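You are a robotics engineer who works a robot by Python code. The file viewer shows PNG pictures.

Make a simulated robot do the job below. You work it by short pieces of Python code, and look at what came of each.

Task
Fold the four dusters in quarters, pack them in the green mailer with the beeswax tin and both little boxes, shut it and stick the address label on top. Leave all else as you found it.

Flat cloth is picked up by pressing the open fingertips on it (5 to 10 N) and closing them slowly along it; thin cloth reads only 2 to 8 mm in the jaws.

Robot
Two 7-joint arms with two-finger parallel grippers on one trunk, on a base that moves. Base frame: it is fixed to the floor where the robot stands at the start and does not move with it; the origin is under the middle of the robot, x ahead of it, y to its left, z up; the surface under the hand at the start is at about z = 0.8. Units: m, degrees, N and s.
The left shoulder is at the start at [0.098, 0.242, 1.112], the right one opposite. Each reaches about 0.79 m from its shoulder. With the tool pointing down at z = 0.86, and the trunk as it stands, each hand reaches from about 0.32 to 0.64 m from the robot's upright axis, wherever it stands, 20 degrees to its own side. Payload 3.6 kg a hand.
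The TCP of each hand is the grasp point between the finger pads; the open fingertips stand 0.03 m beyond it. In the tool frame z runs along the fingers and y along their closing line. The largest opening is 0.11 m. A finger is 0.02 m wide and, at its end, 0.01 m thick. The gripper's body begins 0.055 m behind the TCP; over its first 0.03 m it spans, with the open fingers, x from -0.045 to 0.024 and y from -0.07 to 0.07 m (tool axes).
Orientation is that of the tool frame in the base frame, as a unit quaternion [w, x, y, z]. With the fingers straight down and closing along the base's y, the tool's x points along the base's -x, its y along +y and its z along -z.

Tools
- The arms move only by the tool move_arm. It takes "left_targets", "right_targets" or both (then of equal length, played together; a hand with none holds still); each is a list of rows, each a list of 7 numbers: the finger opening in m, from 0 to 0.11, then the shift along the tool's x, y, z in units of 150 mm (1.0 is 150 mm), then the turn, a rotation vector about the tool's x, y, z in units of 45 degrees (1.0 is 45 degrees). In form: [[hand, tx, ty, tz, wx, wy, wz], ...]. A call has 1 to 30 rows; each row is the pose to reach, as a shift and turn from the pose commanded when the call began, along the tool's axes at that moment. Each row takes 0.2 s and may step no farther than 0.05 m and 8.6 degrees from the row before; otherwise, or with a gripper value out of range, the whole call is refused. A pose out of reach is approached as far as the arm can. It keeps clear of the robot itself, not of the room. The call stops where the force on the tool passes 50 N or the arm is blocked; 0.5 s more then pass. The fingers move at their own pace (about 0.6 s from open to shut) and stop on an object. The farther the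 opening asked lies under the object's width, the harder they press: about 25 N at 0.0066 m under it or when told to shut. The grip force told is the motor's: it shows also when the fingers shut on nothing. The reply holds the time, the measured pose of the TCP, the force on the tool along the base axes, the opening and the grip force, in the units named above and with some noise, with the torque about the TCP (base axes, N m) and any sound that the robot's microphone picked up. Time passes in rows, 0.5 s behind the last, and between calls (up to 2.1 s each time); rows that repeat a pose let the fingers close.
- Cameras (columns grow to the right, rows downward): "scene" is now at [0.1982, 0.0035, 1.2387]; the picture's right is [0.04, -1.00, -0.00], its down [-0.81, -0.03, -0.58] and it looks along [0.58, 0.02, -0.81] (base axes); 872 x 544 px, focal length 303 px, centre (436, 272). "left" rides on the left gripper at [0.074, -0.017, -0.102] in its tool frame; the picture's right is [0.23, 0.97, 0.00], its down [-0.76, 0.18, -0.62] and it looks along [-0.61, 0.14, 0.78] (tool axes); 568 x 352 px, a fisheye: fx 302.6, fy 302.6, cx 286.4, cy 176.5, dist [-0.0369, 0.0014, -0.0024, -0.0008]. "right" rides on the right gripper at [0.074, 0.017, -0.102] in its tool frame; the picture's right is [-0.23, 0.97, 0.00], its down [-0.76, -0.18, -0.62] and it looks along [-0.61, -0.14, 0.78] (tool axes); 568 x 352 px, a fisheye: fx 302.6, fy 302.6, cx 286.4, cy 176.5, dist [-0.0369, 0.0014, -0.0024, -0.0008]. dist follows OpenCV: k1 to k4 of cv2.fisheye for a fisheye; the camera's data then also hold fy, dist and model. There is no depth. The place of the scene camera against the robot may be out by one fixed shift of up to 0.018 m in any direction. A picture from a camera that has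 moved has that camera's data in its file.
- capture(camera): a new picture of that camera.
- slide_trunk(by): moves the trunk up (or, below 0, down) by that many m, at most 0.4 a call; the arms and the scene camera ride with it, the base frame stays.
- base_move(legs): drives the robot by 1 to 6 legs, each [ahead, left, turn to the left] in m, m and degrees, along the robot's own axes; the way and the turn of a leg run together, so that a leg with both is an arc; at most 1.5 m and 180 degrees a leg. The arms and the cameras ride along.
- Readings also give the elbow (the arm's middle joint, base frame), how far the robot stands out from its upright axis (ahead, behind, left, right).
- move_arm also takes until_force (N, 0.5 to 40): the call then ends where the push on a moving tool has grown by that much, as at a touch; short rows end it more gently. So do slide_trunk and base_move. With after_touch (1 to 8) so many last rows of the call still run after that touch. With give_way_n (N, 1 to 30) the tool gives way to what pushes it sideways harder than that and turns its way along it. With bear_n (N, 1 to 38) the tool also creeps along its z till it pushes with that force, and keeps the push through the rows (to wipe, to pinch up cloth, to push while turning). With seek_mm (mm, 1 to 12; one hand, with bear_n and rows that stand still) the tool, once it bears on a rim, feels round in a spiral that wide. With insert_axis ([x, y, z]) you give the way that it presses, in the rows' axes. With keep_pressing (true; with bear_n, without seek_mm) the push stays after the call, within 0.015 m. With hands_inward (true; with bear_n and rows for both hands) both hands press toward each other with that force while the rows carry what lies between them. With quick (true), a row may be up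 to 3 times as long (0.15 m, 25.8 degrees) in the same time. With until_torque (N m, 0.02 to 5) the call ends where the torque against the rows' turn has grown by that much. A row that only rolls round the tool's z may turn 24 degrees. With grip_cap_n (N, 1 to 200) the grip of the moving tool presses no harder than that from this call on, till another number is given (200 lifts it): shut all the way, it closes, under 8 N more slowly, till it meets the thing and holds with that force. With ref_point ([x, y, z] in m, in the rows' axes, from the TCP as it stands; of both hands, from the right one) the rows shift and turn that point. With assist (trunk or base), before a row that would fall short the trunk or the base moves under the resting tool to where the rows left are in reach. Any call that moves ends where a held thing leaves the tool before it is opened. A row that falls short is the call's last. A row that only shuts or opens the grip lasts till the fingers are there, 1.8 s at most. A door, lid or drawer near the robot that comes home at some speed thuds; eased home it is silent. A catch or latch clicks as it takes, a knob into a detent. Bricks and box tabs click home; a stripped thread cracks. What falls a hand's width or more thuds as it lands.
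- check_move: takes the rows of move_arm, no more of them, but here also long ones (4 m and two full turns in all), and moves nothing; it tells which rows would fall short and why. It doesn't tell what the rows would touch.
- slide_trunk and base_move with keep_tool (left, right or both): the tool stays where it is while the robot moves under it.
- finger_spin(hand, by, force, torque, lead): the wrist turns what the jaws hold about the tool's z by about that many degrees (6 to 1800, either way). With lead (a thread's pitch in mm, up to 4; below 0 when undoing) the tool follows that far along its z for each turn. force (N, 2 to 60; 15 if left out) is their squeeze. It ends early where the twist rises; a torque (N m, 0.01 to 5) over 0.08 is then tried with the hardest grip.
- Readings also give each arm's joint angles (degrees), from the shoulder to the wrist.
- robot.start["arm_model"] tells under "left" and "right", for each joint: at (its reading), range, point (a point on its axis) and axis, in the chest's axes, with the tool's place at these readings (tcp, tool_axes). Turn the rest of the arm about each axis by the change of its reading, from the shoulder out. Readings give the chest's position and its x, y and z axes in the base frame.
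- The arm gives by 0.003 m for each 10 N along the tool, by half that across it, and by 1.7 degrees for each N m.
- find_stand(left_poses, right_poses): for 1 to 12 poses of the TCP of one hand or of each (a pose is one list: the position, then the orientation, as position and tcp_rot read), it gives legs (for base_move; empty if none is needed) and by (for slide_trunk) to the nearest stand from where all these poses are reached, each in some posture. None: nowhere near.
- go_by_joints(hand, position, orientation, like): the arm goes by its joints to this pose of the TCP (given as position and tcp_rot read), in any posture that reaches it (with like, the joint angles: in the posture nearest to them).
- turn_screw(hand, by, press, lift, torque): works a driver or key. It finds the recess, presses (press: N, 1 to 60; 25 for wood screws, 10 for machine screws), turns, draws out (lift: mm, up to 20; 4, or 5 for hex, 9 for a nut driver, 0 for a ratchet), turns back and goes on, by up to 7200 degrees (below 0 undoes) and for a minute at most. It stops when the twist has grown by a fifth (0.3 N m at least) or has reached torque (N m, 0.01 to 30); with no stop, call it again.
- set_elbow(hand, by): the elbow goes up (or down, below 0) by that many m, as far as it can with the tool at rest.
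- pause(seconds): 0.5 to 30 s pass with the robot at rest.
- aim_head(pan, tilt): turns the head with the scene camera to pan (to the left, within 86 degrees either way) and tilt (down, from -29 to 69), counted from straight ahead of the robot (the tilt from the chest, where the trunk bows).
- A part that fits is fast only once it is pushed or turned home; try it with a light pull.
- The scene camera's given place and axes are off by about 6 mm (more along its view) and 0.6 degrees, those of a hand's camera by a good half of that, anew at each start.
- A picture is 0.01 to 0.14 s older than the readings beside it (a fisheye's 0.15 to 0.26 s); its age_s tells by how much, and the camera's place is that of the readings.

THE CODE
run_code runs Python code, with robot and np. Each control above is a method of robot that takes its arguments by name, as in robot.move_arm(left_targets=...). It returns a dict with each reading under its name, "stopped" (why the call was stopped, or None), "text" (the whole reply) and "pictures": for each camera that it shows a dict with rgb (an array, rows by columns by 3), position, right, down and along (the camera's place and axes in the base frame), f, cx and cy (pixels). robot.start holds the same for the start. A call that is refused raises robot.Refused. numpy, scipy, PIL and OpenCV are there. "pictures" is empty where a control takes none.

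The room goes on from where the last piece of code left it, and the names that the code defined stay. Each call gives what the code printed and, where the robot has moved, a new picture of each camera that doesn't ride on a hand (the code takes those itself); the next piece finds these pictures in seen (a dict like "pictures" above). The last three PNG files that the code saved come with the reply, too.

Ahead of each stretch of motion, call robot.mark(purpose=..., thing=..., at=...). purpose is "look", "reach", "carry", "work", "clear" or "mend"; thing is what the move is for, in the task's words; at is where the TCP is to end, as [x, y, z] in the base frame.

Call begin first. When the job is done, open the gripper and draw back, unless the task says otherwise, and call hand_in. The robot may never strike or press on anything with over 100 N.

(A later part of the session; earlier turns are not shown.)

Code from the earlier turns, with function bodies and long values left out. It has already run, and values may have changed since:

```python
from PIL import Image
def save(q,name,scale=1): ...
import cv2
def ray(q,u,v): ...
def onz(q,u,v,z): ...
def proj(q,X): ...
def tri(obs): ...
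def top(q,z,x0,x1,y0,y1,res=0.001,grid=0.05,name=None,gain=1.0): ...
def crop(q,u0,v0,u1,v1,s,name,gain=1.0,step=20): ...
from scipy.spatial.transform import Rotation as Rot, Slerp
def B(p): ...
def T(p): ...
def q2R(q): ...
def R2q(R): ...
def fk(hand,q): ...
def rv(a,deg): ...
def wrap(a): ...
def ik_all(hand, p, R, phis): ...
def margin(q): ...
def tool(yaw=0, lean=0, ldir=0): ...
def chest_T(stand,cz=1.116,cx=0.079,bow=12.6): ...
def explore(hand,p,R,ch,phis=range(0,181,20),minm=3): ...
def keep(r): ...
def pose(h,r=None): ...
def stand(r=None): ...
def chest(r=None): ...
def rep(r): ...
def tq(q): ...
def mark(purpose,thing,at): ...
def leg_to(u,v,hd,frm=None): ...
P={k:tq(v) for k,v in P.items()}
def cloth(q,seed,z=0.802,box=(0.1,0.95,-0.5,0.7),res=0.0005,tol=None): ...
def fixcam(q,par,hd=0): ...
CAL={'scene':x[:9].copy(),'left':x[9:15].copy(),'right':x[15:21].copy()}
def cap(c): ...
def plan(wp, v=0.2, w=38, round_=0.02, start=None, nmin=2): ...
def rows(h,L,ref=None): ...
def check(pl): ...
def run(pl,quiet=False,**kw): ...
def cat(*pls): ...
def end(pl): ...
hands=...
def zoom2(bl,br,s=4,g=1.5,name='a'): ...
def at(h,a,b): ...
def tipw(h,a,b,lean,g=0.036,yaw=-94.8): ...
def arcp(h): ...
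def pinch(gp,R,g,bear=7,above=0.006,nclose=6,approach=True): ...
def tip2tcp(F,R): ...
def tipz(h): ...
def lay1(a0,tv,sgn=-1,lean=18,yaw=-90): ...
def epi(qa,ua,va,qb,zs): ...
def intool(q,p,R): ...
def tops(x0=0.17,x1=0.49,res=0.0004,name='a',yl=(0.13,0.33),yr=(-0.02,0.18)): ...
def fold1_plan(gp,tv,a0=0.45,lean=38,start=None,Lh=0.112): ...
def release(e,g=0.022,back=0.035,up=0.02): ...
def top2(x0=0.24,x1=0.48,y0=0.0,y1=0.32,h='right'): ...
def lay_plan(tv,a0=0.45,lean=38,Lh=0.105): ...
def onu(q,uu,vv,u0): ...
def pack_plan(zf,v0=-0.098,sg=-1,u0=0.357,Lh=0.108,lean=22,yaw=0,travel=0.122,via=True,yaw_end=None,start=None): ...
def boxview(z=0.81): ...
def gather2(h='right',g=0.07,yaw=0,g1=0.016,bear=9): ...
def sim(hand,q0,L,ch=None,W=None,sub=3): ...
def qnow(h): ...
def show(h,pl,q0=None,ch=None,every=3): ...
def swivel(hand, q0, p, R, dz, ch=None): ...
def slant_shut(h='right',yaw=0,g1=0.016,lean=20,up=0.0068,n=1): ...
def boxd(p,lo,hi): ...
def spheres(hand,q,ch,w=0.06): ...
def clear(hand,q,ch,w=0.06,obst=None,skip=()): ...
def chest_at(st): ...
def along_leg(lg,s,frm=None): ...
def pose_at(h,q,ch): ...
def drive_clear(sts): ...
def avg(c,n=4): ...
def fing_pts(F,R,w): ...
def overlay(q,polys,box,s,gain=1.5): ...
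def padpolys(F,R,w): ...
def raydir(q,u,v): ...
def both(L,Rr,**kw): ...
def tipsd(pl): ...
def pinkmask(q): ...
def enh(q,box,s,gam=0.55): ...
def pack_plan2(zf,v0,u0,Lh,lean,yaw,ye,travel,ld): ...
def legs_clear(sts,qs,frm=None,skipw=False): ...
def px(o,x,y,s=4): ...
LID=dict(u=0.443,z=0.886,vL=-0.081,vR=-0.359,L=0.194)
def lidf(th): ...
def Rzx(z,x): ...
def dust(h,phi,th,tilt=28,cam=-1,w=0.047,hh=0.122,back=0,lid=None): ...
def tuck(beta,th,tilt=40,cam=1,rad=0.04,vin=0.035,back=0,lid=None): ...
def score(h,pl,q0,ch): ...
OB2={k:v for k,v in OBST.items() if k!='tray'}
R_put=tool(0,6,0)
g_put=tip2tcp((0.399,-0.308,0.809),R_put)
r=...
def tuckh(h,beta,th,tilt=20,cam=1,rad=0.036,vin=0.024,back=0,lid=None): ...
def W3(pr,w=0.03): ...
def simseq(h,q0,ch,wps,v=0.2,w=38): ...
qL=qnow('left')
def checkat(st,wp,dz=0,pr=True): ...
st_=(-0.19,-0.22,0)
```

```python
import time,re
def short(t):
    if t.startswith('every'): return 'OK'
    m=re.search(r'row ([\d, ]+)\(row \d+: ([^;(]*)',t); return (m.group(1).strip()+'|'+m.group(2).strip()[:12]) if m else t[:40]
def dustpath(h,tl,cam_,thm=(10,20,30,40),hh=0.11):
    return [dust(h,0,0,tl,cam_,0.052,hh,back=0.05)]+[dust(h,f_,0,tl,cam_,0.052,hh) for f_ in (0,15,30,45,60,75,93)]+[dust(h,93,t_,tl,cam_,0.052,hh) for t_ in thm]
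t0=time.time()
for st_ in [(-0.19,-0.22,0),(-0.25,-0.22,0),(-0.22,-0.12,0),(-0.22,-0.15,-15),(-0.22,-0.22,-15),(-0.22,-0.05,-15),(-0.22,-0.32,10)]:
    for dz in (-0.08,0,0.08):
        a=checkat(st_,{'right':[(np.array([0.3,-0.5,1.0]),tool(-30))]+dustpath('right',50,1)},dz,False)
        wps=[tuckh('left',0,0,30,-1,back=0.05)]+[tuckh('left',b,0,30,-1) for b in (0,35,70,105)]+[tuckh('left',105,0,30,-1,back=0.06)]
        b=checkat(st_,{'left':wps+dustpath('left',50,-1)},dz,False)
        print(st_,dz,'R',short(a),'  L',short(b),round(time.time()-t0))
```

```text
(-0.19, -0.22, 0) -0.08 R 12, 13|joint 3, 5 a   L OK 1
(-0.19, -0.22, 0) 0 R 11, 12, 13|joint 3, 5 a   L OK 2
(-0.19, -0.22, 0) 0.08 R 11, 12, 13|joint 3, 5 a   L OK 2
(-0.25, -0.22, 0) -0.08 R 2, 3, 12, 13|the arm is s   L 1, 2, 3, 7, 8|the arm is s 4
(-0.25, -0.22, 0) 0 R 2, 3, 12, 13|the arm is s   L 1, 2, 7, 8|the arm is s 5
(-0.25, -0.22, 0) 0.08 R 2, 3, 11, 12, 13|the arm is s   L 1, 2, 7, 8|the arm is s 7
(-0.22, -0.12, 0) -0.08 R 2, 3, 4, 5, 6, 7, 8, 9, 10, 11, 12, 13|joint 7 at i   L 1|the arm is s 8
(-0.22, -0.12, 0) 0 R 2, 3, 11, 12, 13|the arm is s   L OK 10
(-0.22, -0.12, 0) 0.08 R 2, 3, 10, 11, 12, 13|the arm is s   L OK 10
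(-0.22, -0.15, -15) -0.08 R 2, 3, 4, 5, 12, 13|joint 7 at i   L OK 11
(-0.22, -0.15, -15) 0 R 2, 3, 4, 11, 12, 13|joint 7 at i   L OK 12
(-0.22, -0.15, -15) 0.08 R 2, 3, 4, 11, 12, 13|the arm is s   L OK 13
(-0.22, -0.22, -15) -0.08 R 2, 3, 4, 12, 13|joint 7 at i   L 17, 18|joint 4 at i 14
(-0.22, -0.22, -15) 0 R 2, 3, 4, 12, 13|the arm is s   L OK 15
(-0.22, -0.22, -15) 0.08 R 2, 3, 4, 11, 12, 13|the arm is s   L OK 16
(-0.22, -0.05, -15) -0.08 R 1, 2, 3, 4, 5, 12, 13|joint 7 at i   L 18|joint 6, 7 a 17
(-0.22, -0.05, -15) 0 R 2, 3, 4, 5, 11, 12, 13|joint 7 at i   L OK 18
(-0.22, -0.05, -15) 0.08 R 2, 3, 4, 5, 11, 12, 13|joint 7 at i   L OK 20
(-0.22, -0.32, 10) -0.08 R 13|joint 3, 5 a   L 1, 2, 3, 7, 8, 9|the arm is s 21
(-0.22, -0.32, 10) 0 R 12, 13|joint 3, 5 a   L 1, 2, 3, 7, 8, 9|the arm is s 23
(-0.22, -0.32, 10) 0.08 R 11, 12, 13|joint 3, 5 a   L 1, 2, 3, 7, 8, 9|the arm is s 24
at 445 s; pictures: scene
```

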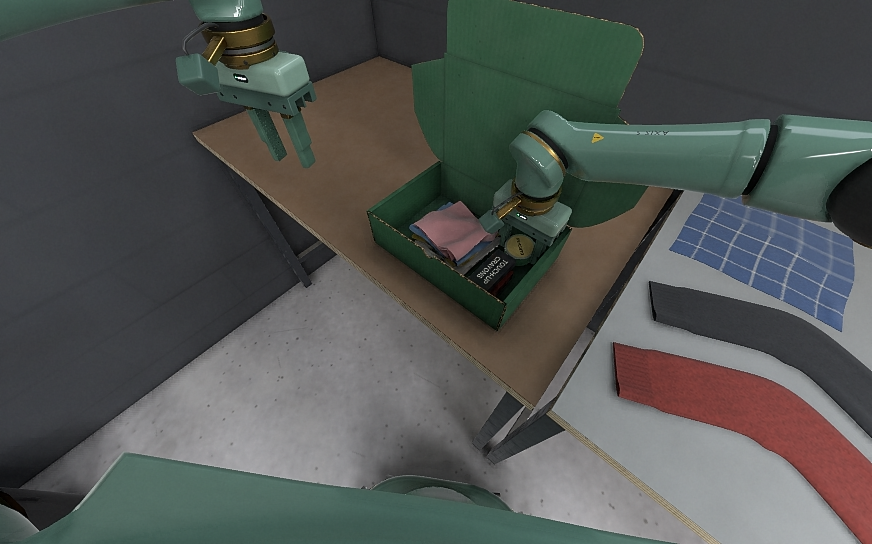

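```python
pR,RR_=pose('right')
wpR=[(pR-RR_[:,2]*0.05,R_put,0.061),(pR-RR_[:,2]*0.095+[-0.004,0,0],R_put,0.061),((0.36,-0.40,0.985),tool(0,3,0),0.04),((0.345,-0.50,1.0),tool(-10),0.03)]
pl=plan({'right':wpR},v=0.16,round_=0.012)
s,o=score('right',pl,qnow('right'),chest()); print(s,min(clear('right',x[0],chest(),0.06,OB2) for x in o[2:]))
S3=(-0.185,-0.22,0)
print(legs_clear([S3],{'left':qnow('left'),'right':o[-1][0]}))
mark('clear','beeswax tin',wpR[-1][0])
r=run({'right':[(pR,R_put,0.061)]},quiet=True)
r=run(pl)
P['s']=avg('scene',4); crop(P['s'],350,140,600,340,5,'a',1.5)
```

```text
{'m': 16, 'j': 4, 'q6': 90, 'err': np.float64(0.0), 'step': 6, 'elz': np.float64(1.12)} (0.011, 'flaps', 'body')
([[0.0258141004748789, 0.32363872450405523, -33.8]], {'left': (0.06, 'flaps', 'body', np.float64(1.0)), 'right': (0.036, 'flaps', 'body', np.float64(0.0))})
t 448.3 stopped None stand [-0.117 -0.533 33.8  ] chest z 1.1377 out [0.59, 0.32, 0.52, 0.55]
  L [ 0.1801 -0.0192  1.0292] z [-0. -0. -1.] x [-0.94 -0.34  0.  ] w 0.0395 g 0.1 F [ 0.5 -0.   0.2] el [-0.11  0.01  1.2 ] q [ 118   47  -99   93  140 -114   69]
  R [ 0.3451 -0.5002  1.    ] z [ 0.  0. -1.] x [-0.98  0.17 -0.  ] w 0.0302 g 0.0 F [ 0.1  0.6 -0.3] el [ 0.38 -0.79  1.19] q [ 121   57 -101  127 -112  107 -101]
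  >> right joints allow a turn about the tool's z of: [310.0, -70.0]
  >> stops so far: 1, the hardest at 60 N
at 448 s; pictures: scene, a.png
```

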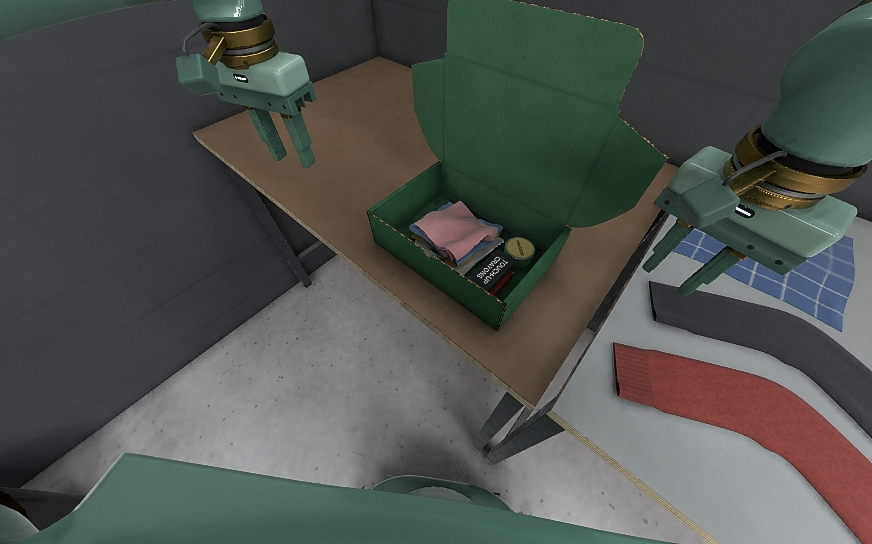

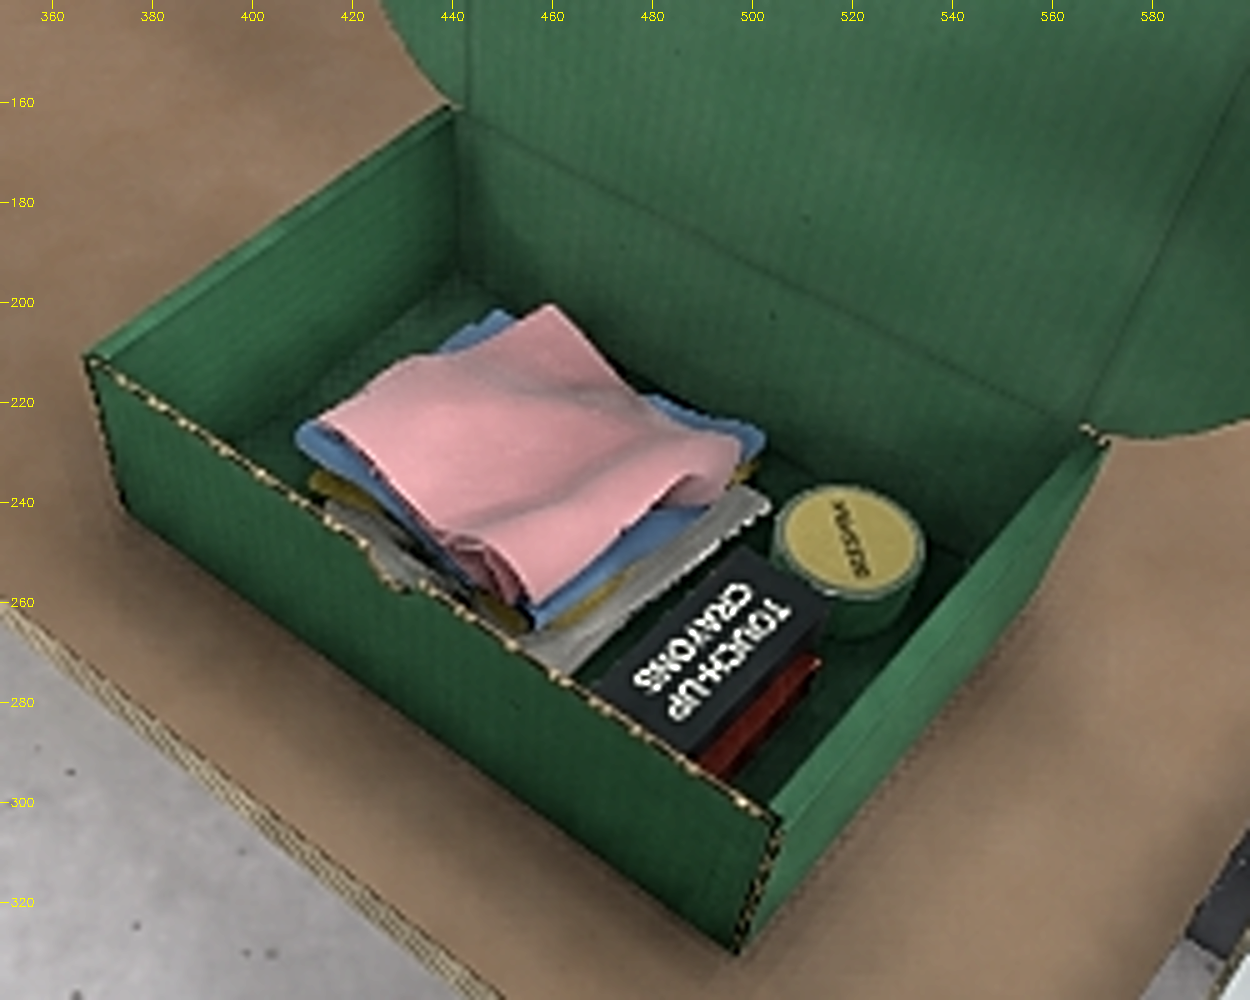

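```python
PS_old=P['s']
mark('reach','green mailer',(0.34,0.04,1.03))
r=rep(robot.base_move(legs=[leg_to(*S3)]))
r=keep(robot.aim_head(pan=0,tilt=32))
P['s']=avg('scene',5); Image.fromarray(np.clip(cv2.resize(P['s']['rgb'],None,fx=2,fy=2,interpolation=cv2.INTER_CUBIC)*1.2,0,255).astype(np.uint8)).save('s.png')
```

```text
t 450.8 stopped None stand [-0.187 -0.227  0.4  ] chest z 1.1376 out [0.59, 0.31, 0.52, 0.55]
  L [0.3463 0.0409 1.0292] z [-0. -0. -1.] x [-0.97  0.23  0.  ] w 0.0395 g 0.1 F [ 0.1 -0.   0.2] el [0.12 0.22 1.2 ] q [ 118   47  -99   93  140 -114   69]
  R [ 0.2202 -0.4514  0.9999] z [ 0.  0. -1.] x [-0.73  0.69  0.  ] w 0.0302 g 0.0 F [ 0.   0.  -0.4] el [ 0.09 -0.71  1.19] q [ 121   57 -101  127 -112  107 -101]
  >> stops so far: 1, the hardest at 60 N
at 452 s; pictures: scene, s.png
```

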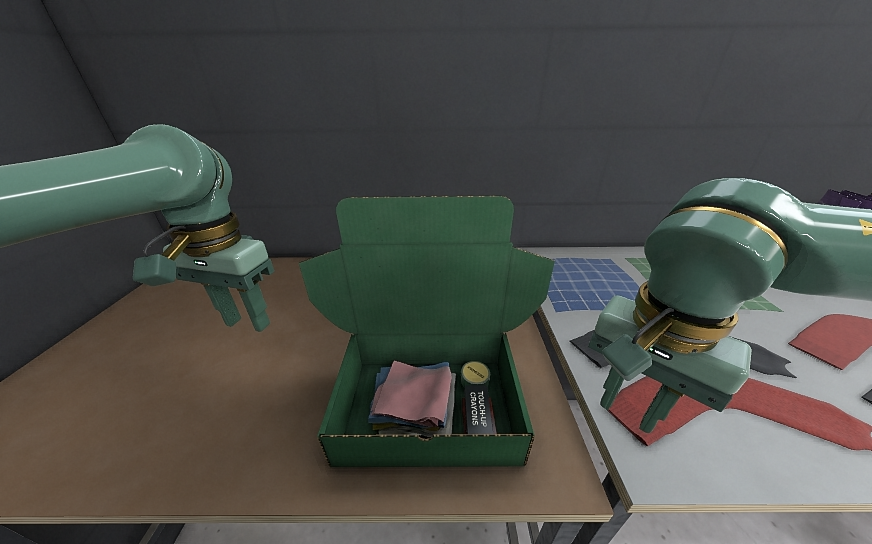

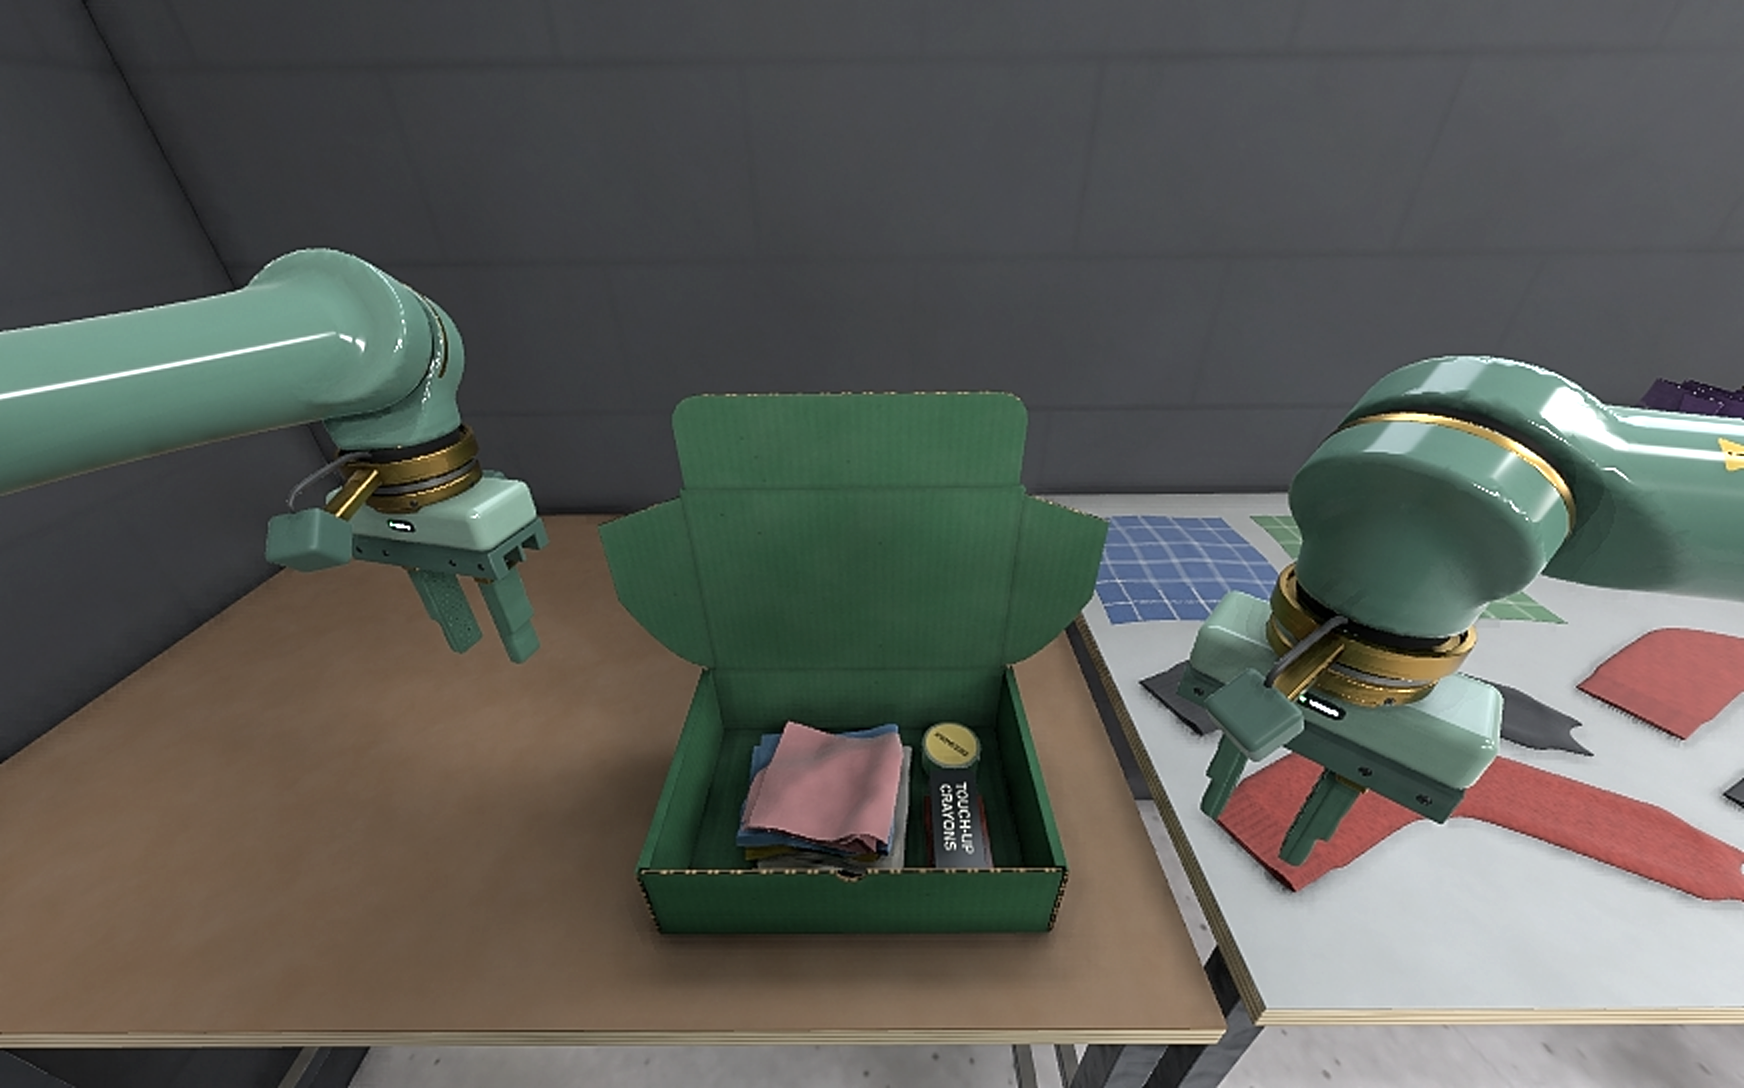

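```python
print(CAL)
def front(q,u,v0,v1,z0,z1,res=0.0004,grid=0.02,gain=1.6):
    vs=np.arange(v1,v0,-res); zs=np.arange(z1,z0,-res); V,Zz=np.meshgrid(vs,zs)
    pts=np.stack([np.full_like(V,u),V,Zz],-1).reshape(-1,3)
    px=np.array(proj(q,pts)); px=px.reshape(V.shape+(2,)) if px.shape[-1]==2 else px.T.reshape(V.shape+(2,))
    im=cv2.remap(q['rgb'],px[...,0].astype(np.float32),px[...,1].astype(np.float32),cv2.INTER_CUBIC)
    im=np.ascontiguousarray(np.clip(im*gain,0,255).astype(np.uint8)); ov=im.copy()
    for v in np.arange(np.ceil(v0/grid)*grid,v1,grid):
        x=int(round((v1-v)/res)); cv2.line(ov,(x,0),(x,im.shape[0]),(255,255,255),1); cv2.putText(im,'%.2f'%v,(x+1,10),0,0.33,(0,255,255),1)
    for z in np.arange(np.ceil(z0/grid)*grid,z1,grid):
        y=int(round((z1-z)/res)); cv2.line(ov,(0,y),(im.shape[1],y),(255,255,255),1); cv2.putText(im,'%.2f'%z,(1,y-1),0,0.33,(255,255,0),1)
    return cv2.addWeighted(im,0.8,ov,0.2,0)
try: Image.fromarray(front(P['s'],0.443,-0.47,0.03,0.86,1.18,res=0.0003)).save('a.png')
except Exception as e: print(e)
hands()
```

```text
{'scene': array([ 0.0016,  0.004 , -0.0035, -0.0029,  0.006 ,  0.0162, -0.0059, -0.0073, -0.0014]), 'left': array([-0.0022, -0.0017,  0.0003,  0.0016,  0.004 , -0.0009]), 'right': array([-0.    , -0.0042, -0.0012,  0.0015, -0.0004,  0.0018])}
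at 452 s; pictures: a.png, hands.png
```

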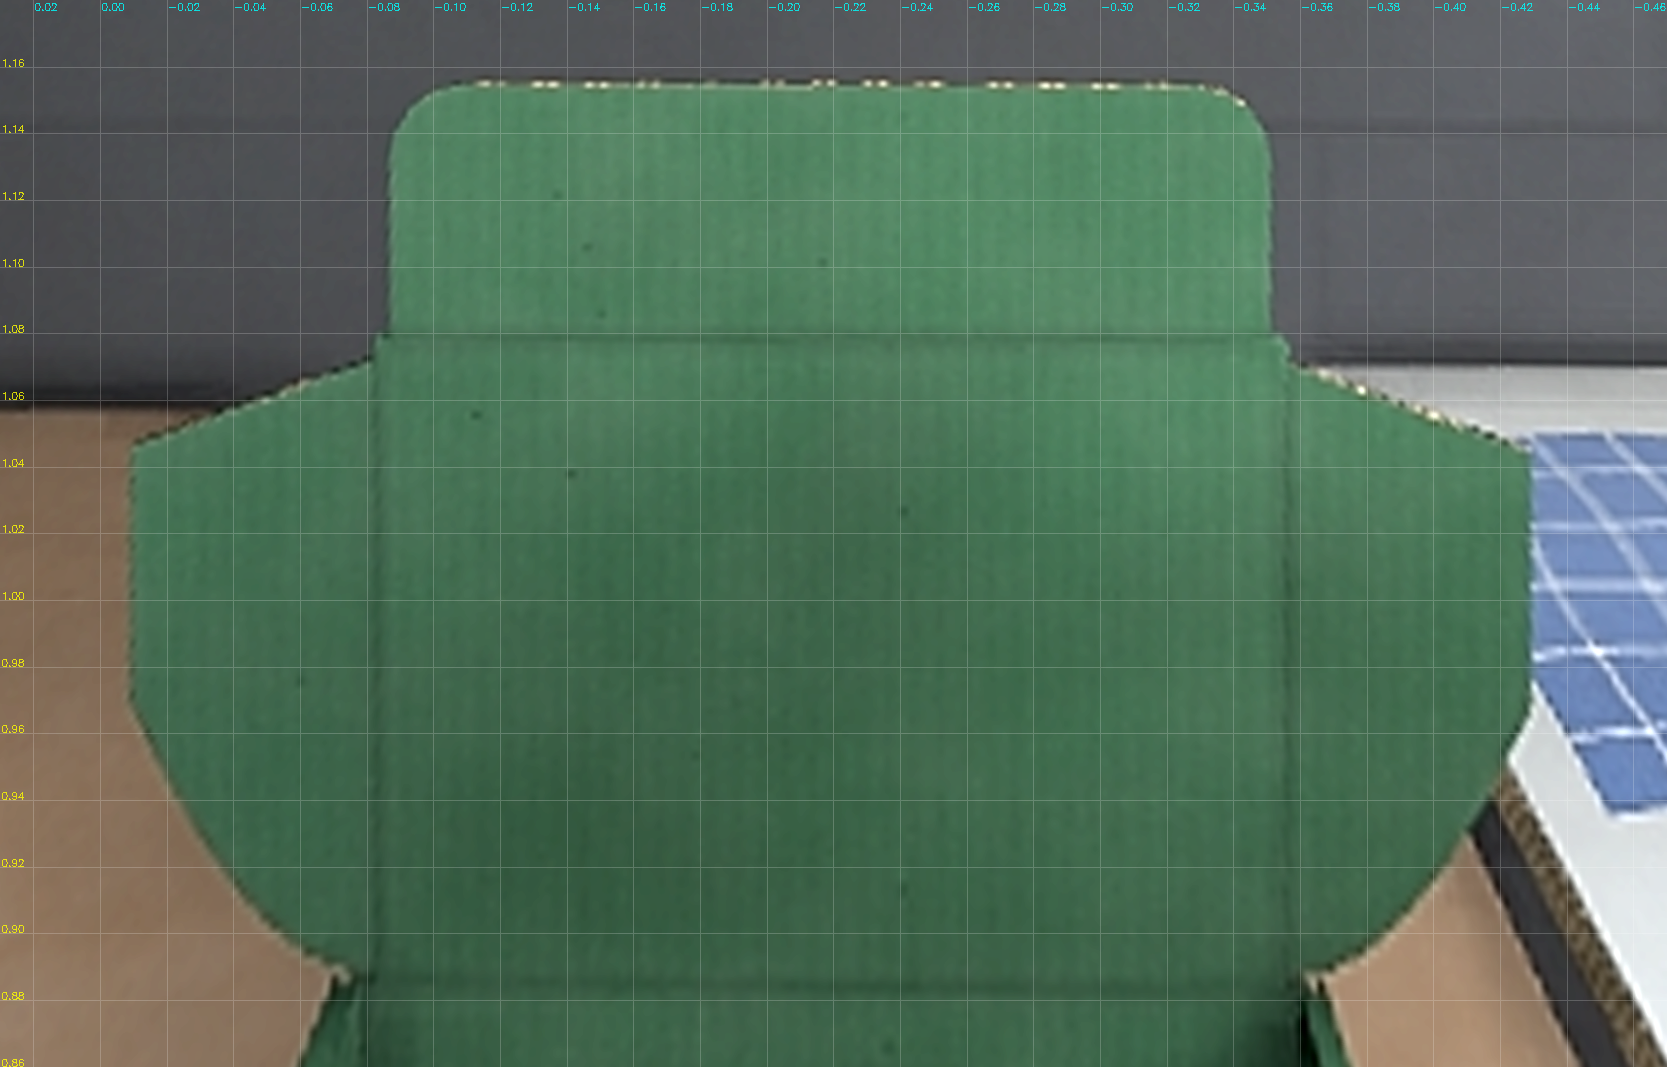

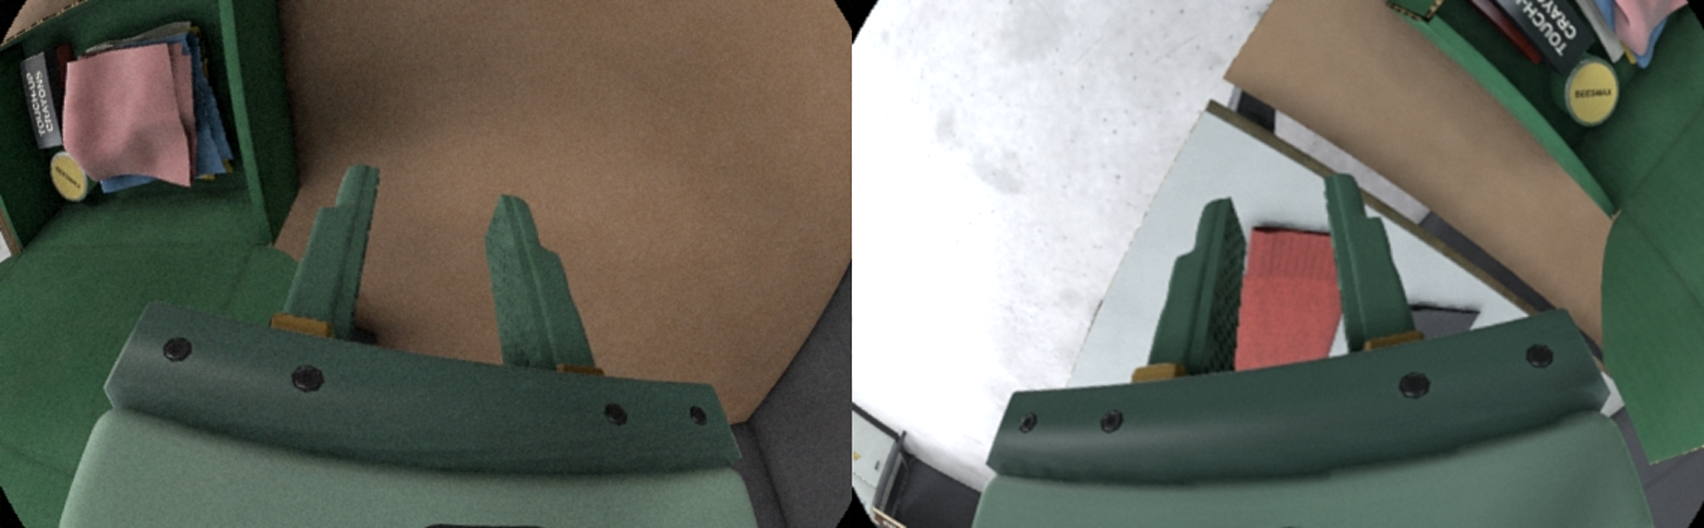

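```python
MB=dict(u=0.443,v=-0.2195,yaw=0.0,z=0.886,L=0.194,W=0.2755,D=0.198,Wo=0.298,Wi=0.280,t=0.076)
DUST=[(0.186,0),(0.160,0.074),(0.083,0.074),(0.055,0.060),(0.035,0.046),(0.015,0.0275),(0.005,0.0125),(0.003,0)]
def wire(th=0,beta=0,pL=0,pR=0,m=None,n=8):
    m=m or MB; eh,en=lidf(th); ev=np.array([0,1.,0]); O=np.array([0,0,m['z']]); Rz=rv([0,0,1],m['yaw']); off=np.array([m['u'],m['v'],0])
    def dens(pts,closed=True):
        pts=list(pts)+([pts[0]] if closed else list(pts[-2::-1])); out=[]
        for a,b in zip(pts[:-1],pts[1:]): out+=[Rz@(np.array(a)+(np.array(b)-np.array(a))*s)+off for s in np.arange(n)/n]
        return out
    W,L,D,Wo,Wi=m['W']/2,m['L'],m['D'],m['Wo']/2,m['Wi']/2; polys=[]
    polys.append((dens([O+ev*W,O+ev*W+eh*L,O-ev*W+eh*L,O-ev*W]),(255,255,0)))
    b=np.radians(beta); er=np.cos(b)*eh+np.sin(b)*en; Wt=W-0.005; C=O+eh*L; t=m['t']
    polys.append((dens([C+ev*Wt,C+ev*Wt+er*(t-0.022),C+ev*(Wt-0.0065)+er*(t-0.0065),C+ev*(Wt-0.022)+er*t,C-ev*(Wt-0.022)+er*t,C-ev*(Wt-0.0065)+er*(t-0.0065),C-ev*Wt+er*(t-0.022),C-ev*Wt]),(255,0,255)))
    for s,ph in ((1,pL),(-1,pR)):
        f=np.radians(ph); ew=np.cos(f)*ev*s+np.sin(f)*en
        polys.append((dens([O+ev*s*W+eh*h_+ew*w_ for h_,w_ in DUST]),(0,255,255)))
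    zz=m['z']
    polys.append((dens([(0,Wo,zz),(-D,Wo,zz),(-D,-Wo,zz),(0,-Wo,zz)]),(255,80,80)))
    polys.append((dens([(0,Wi,zz),(-D+0.003,Wi,zz),(-D+0.003,-Wi,zz),(0,-Wi,zz)]),(255,160,80)))
    polys.append((dens([(0,Wo,zz),(0,Wo,0.801),(-D,Wo,0.801),(-D,Wo,zz),(-D,Wo,0.801),(-D,-Wo,0.801),(-D,-Wo,zz),(-D,-Wo,0.801),(0,-Wo,0.801),(0,-Wo,zz)],False),(255,80,80)))
    return polys
def ovl(q,polys,box,s,gain=1.5,alpha=0.55):
    u0,v0,u1,v1=box
    im=np.clip(cv2.resize(q['rgb'][v0:v1,u0:u1],None,fx=s,fy=s,interpolation=cv2.INTER_CUBIC).astype(float)*gain,0,255).astype(np.uint8).copy(); ov=im.copy()
    for pl_,col in polys:
        uv=proj(q,np.array(pl_)); uv=np.vstack([uv,uv[:1]]); px=(uv+0.5-[u0,v0])*s-0.5
        for a,b,ua,ub in zip(px[:-1],px[1:],uv[:-1],uv[1:]):
            if ua[0]>-5e3 and ub[0]>-5e3: cv2.line(ov,tuple(np.round(a*16).astype(int).tolist()),tuple(np.round(b*16).astype(int).tolist()),col,1,cv2.LINE_AA,4)
    return cv2.addWeighted(ov,alpha,im,1-alpha,0)
def sv(a,n='a'): Image.fromarray(a).save(n+'.png')
P['left']=avg('left',5); P['right']=avg('right',5)
sv(ovl(P['s'],wire(),(280,180,580,480),4),'a'); sv(ovl(P['left'],wire(),(0,0,260,330),4,2.0),'b'); sv(ovl(P['right'],wire(),(330,0,568,330),4,1.5),'c')
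```

```text
at 452 s; pictures: a.png, b.png, c.png
```

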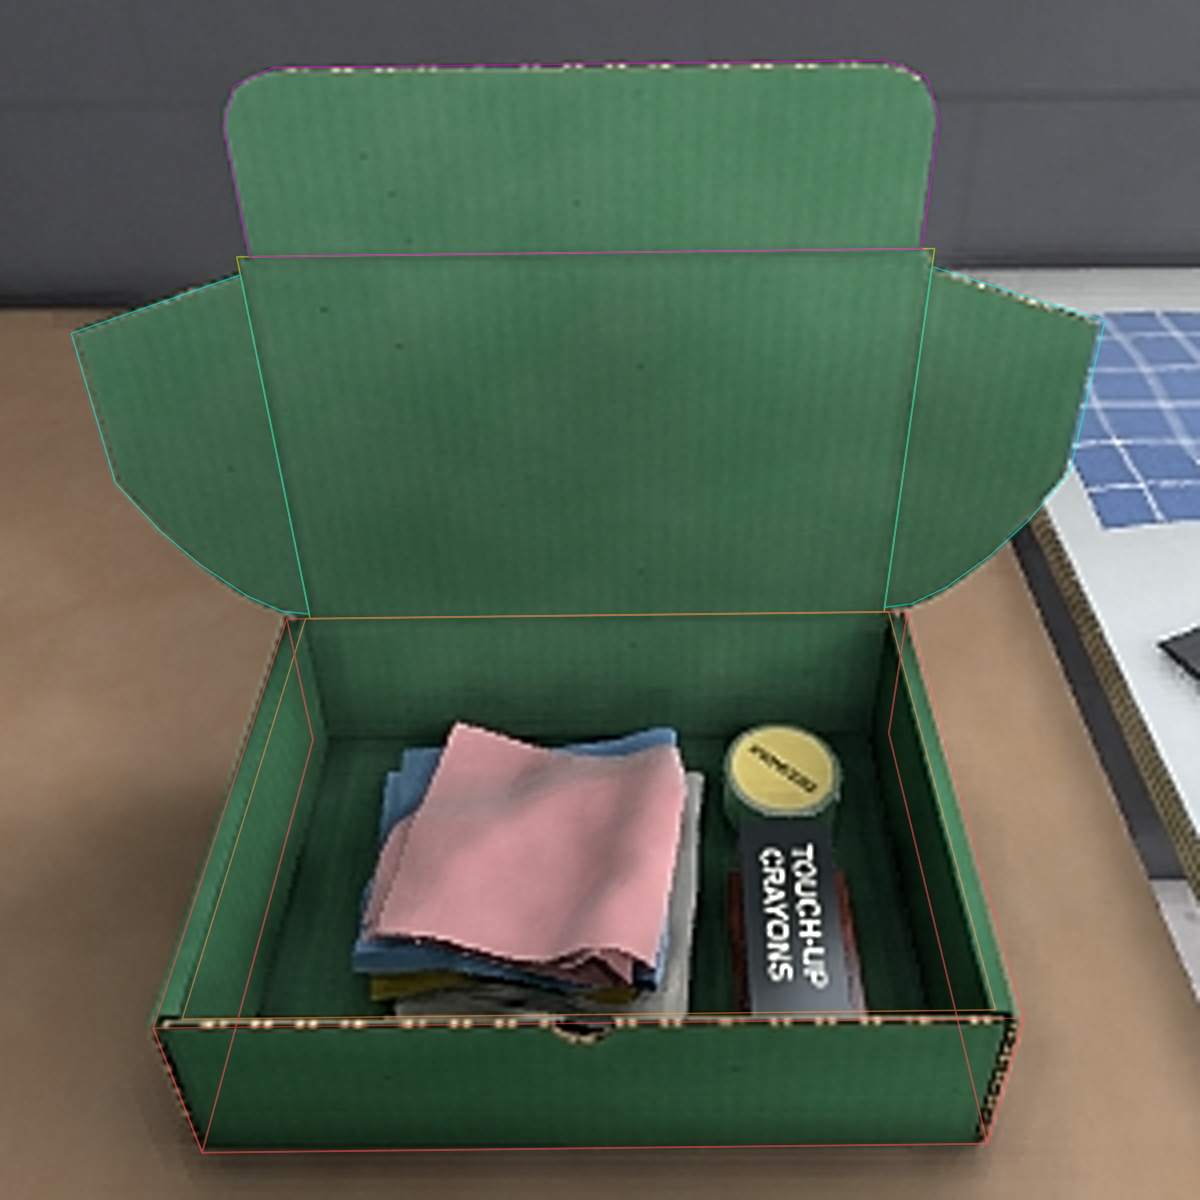

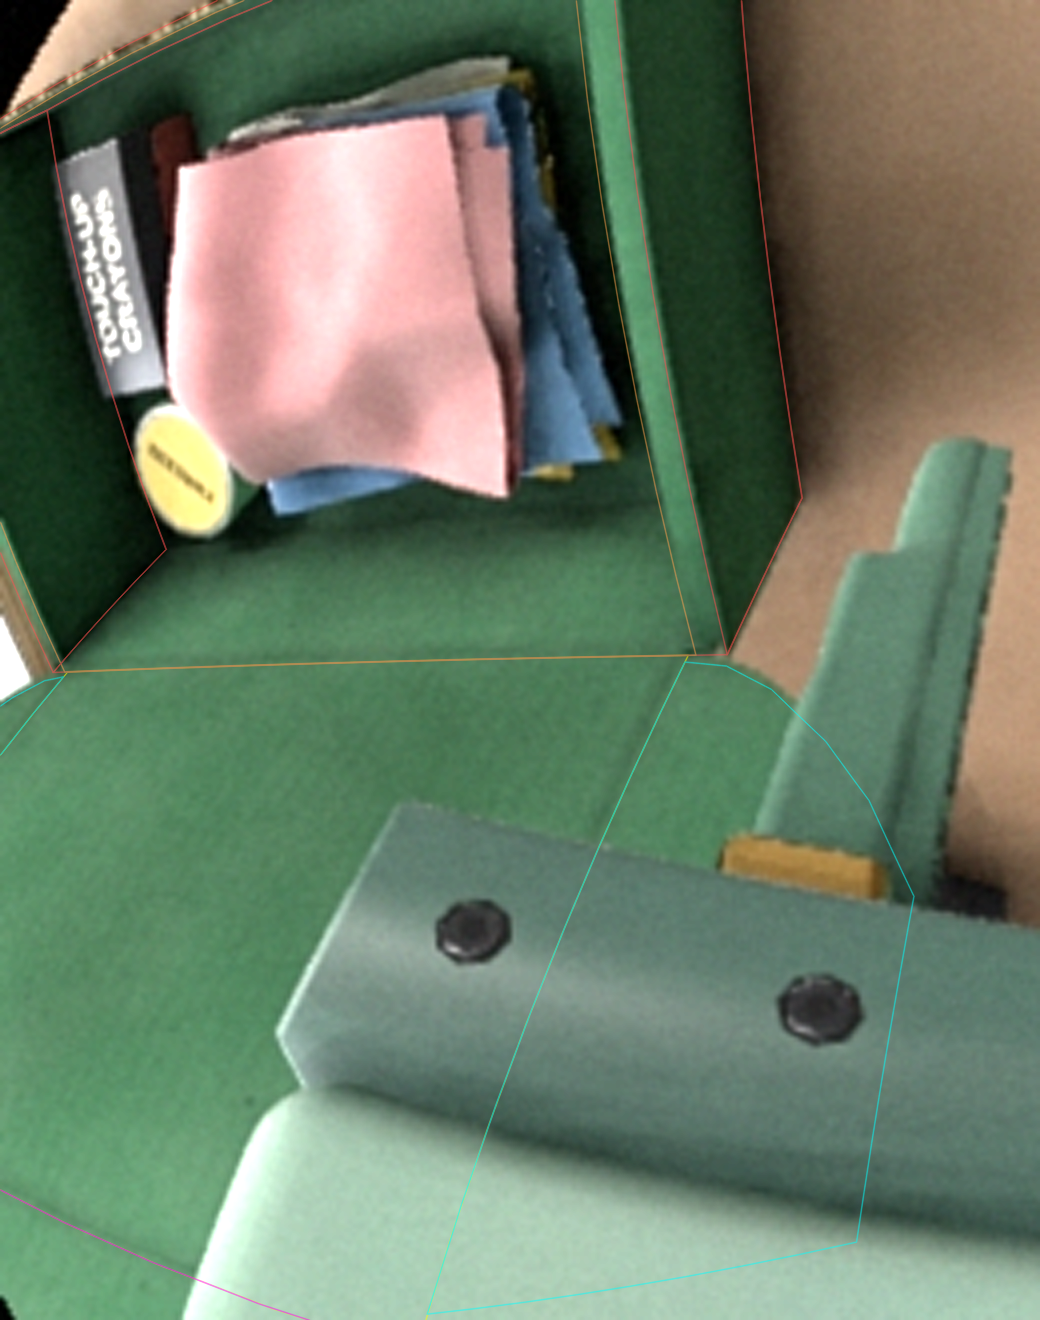

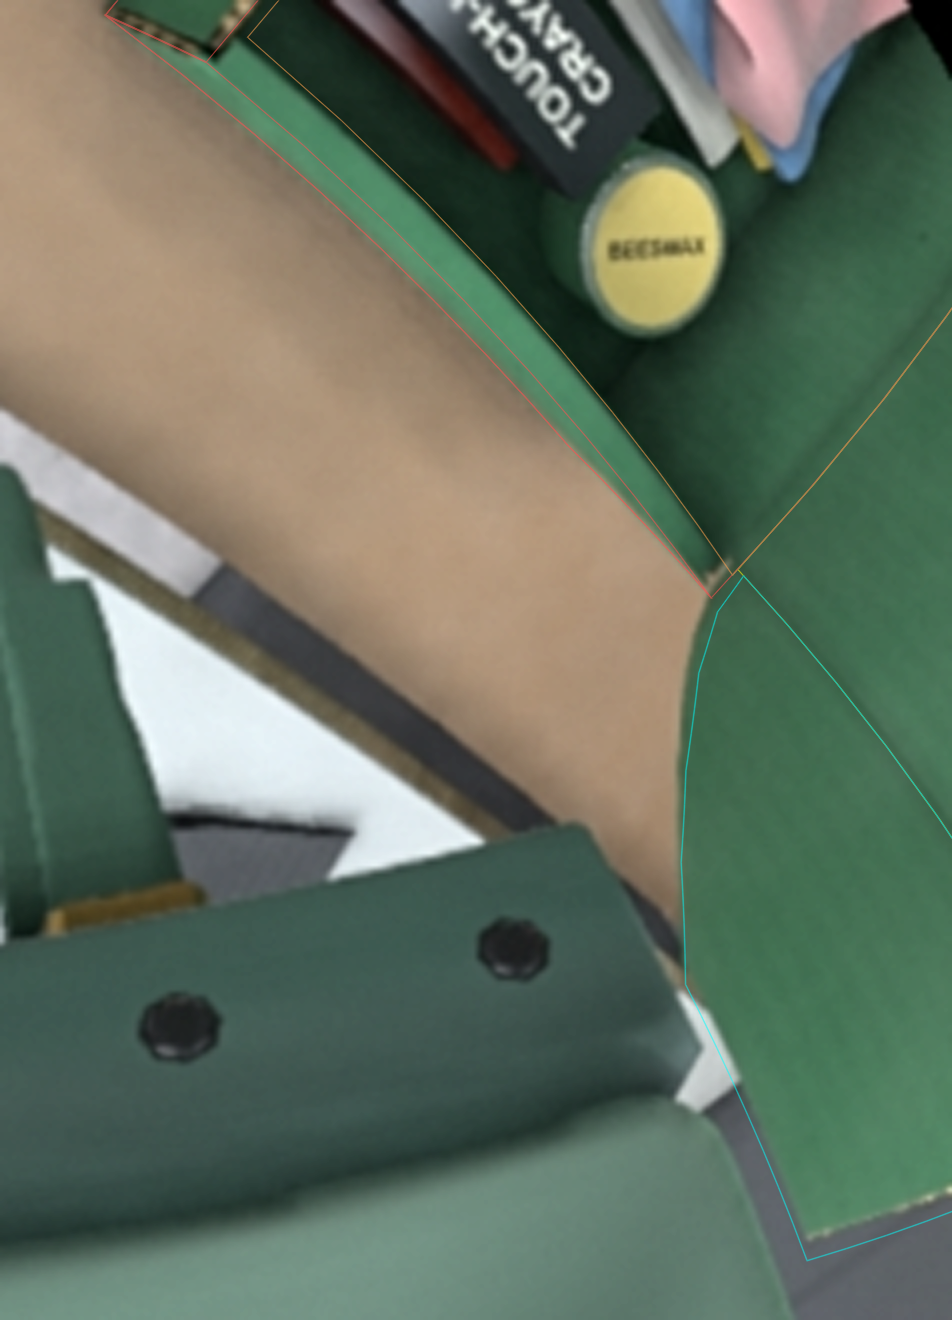

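```python
LID.update(u=0.4445,z=0.886,vL=-0.082,vR=-0.357,L=0.194)
OBST={'lid':((0.441,-0.357,0.8),(0.447,-0.082,1.08)),'tuck':((0.441,-0.352,1.08),(0.447,-0.087,1.156)),'flaps':((0.441,-0.432,0.89),(0.447,-0.007,1.06)),'tray':((0.243,-0.37,0.8),(0.44,-0.07,0.888)),'disp':((0.555,-0.155,0.8),(0.73,-0.015,0.875)),'wallL':((-2,0.635,0),(2,1,3)),'wallB':((0.915,-3,0),(1.2,1,3)),'table':((0.186,-2,0.7),(0.91,0.635,0.8))}
TK=dict(tilt=30,cam=-1,rad=0.034,vin=0.024)
pp,Rp=tuckh('left',0,0,back=0.045,**TK)
Rm=Slerp([0,1],Rot.from_matrix([pose('left')[1],Rp]))(0.6).as_matrix()
pl=plan({'left':[((0.39,0.02,1.125),Rm,0.03),(pp,Rp,0.03)]},v=0.18,w=40)
s,o=score('left',pl,qnow('left'),chest()); print(s,[clear('left',x[0],chest(),0.03)[0] for x in o],o[-1][0].round(),o[-1][1].round(2))
ok=check(pl)
if ok and min(clear('left',x[0],chest(),0.03)[0] for x in o)>0.008:
    mark('reach','green mailer',tuckh('left',0,0,**TK)[0])
    r=run(pl)
    P['left']=avg('left',4); P['s']=avg('scene',4)
    sv(ovl(P['left'],wire(),(0,0,568,352),3,1.5),'b'); sv(ovl(P['s'],wire(),(200,120,580,400),4),'a')
```

```text
{'m': 3, 'j': 5, 'q6': 99, 'err': np.float64(0.0), 'step': 8, 'elz': np.float64(1.14)} [0.067, 0.076, 0.079, 0.068, 0.058, 0.049, 0.044, 0.042, 0.041, 0.044, 0.045, 0.029, 0.018, 0.015] [ 100.   32.  -59.   52.  161. -108.  -28.] [0.18 0.16 1.14]
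check: 14 rows every row is in reach
t 455.3 stopped None stand [-0.187 -0.228  0.4  ] chest z 1.1374 out [0.69, 0.31, 0.46, 0.55]
  L [ 0.4439 -0.049   1.1508] z [ 0.   -0.86 -0.51] x [ 0.    0.51 -0.86] w 0.0304 g 0.1 F [-1.6 -1.2  1.2] el [0.18 0.16 1.13] q [  97   30  -51   53  156 -112  -24]
  R [ 0.2205 -0.4518  0.9998] z [ 0.  0. -1.] x [-0.73  0.69  0.  ] w 0.0302 g 0.0 F [ 0.2  0.1 -0.2] el [ 0.09 -0.71  1.19] q [ 121   57 -101  127 -112  107 -101]
  >> left joints allow a turn about the tool's z of: [180.0, -200.0]
  >> stops so far: 1, the hardest at 60 N
at 455 s; pictures: scene, b.png, a.png
```

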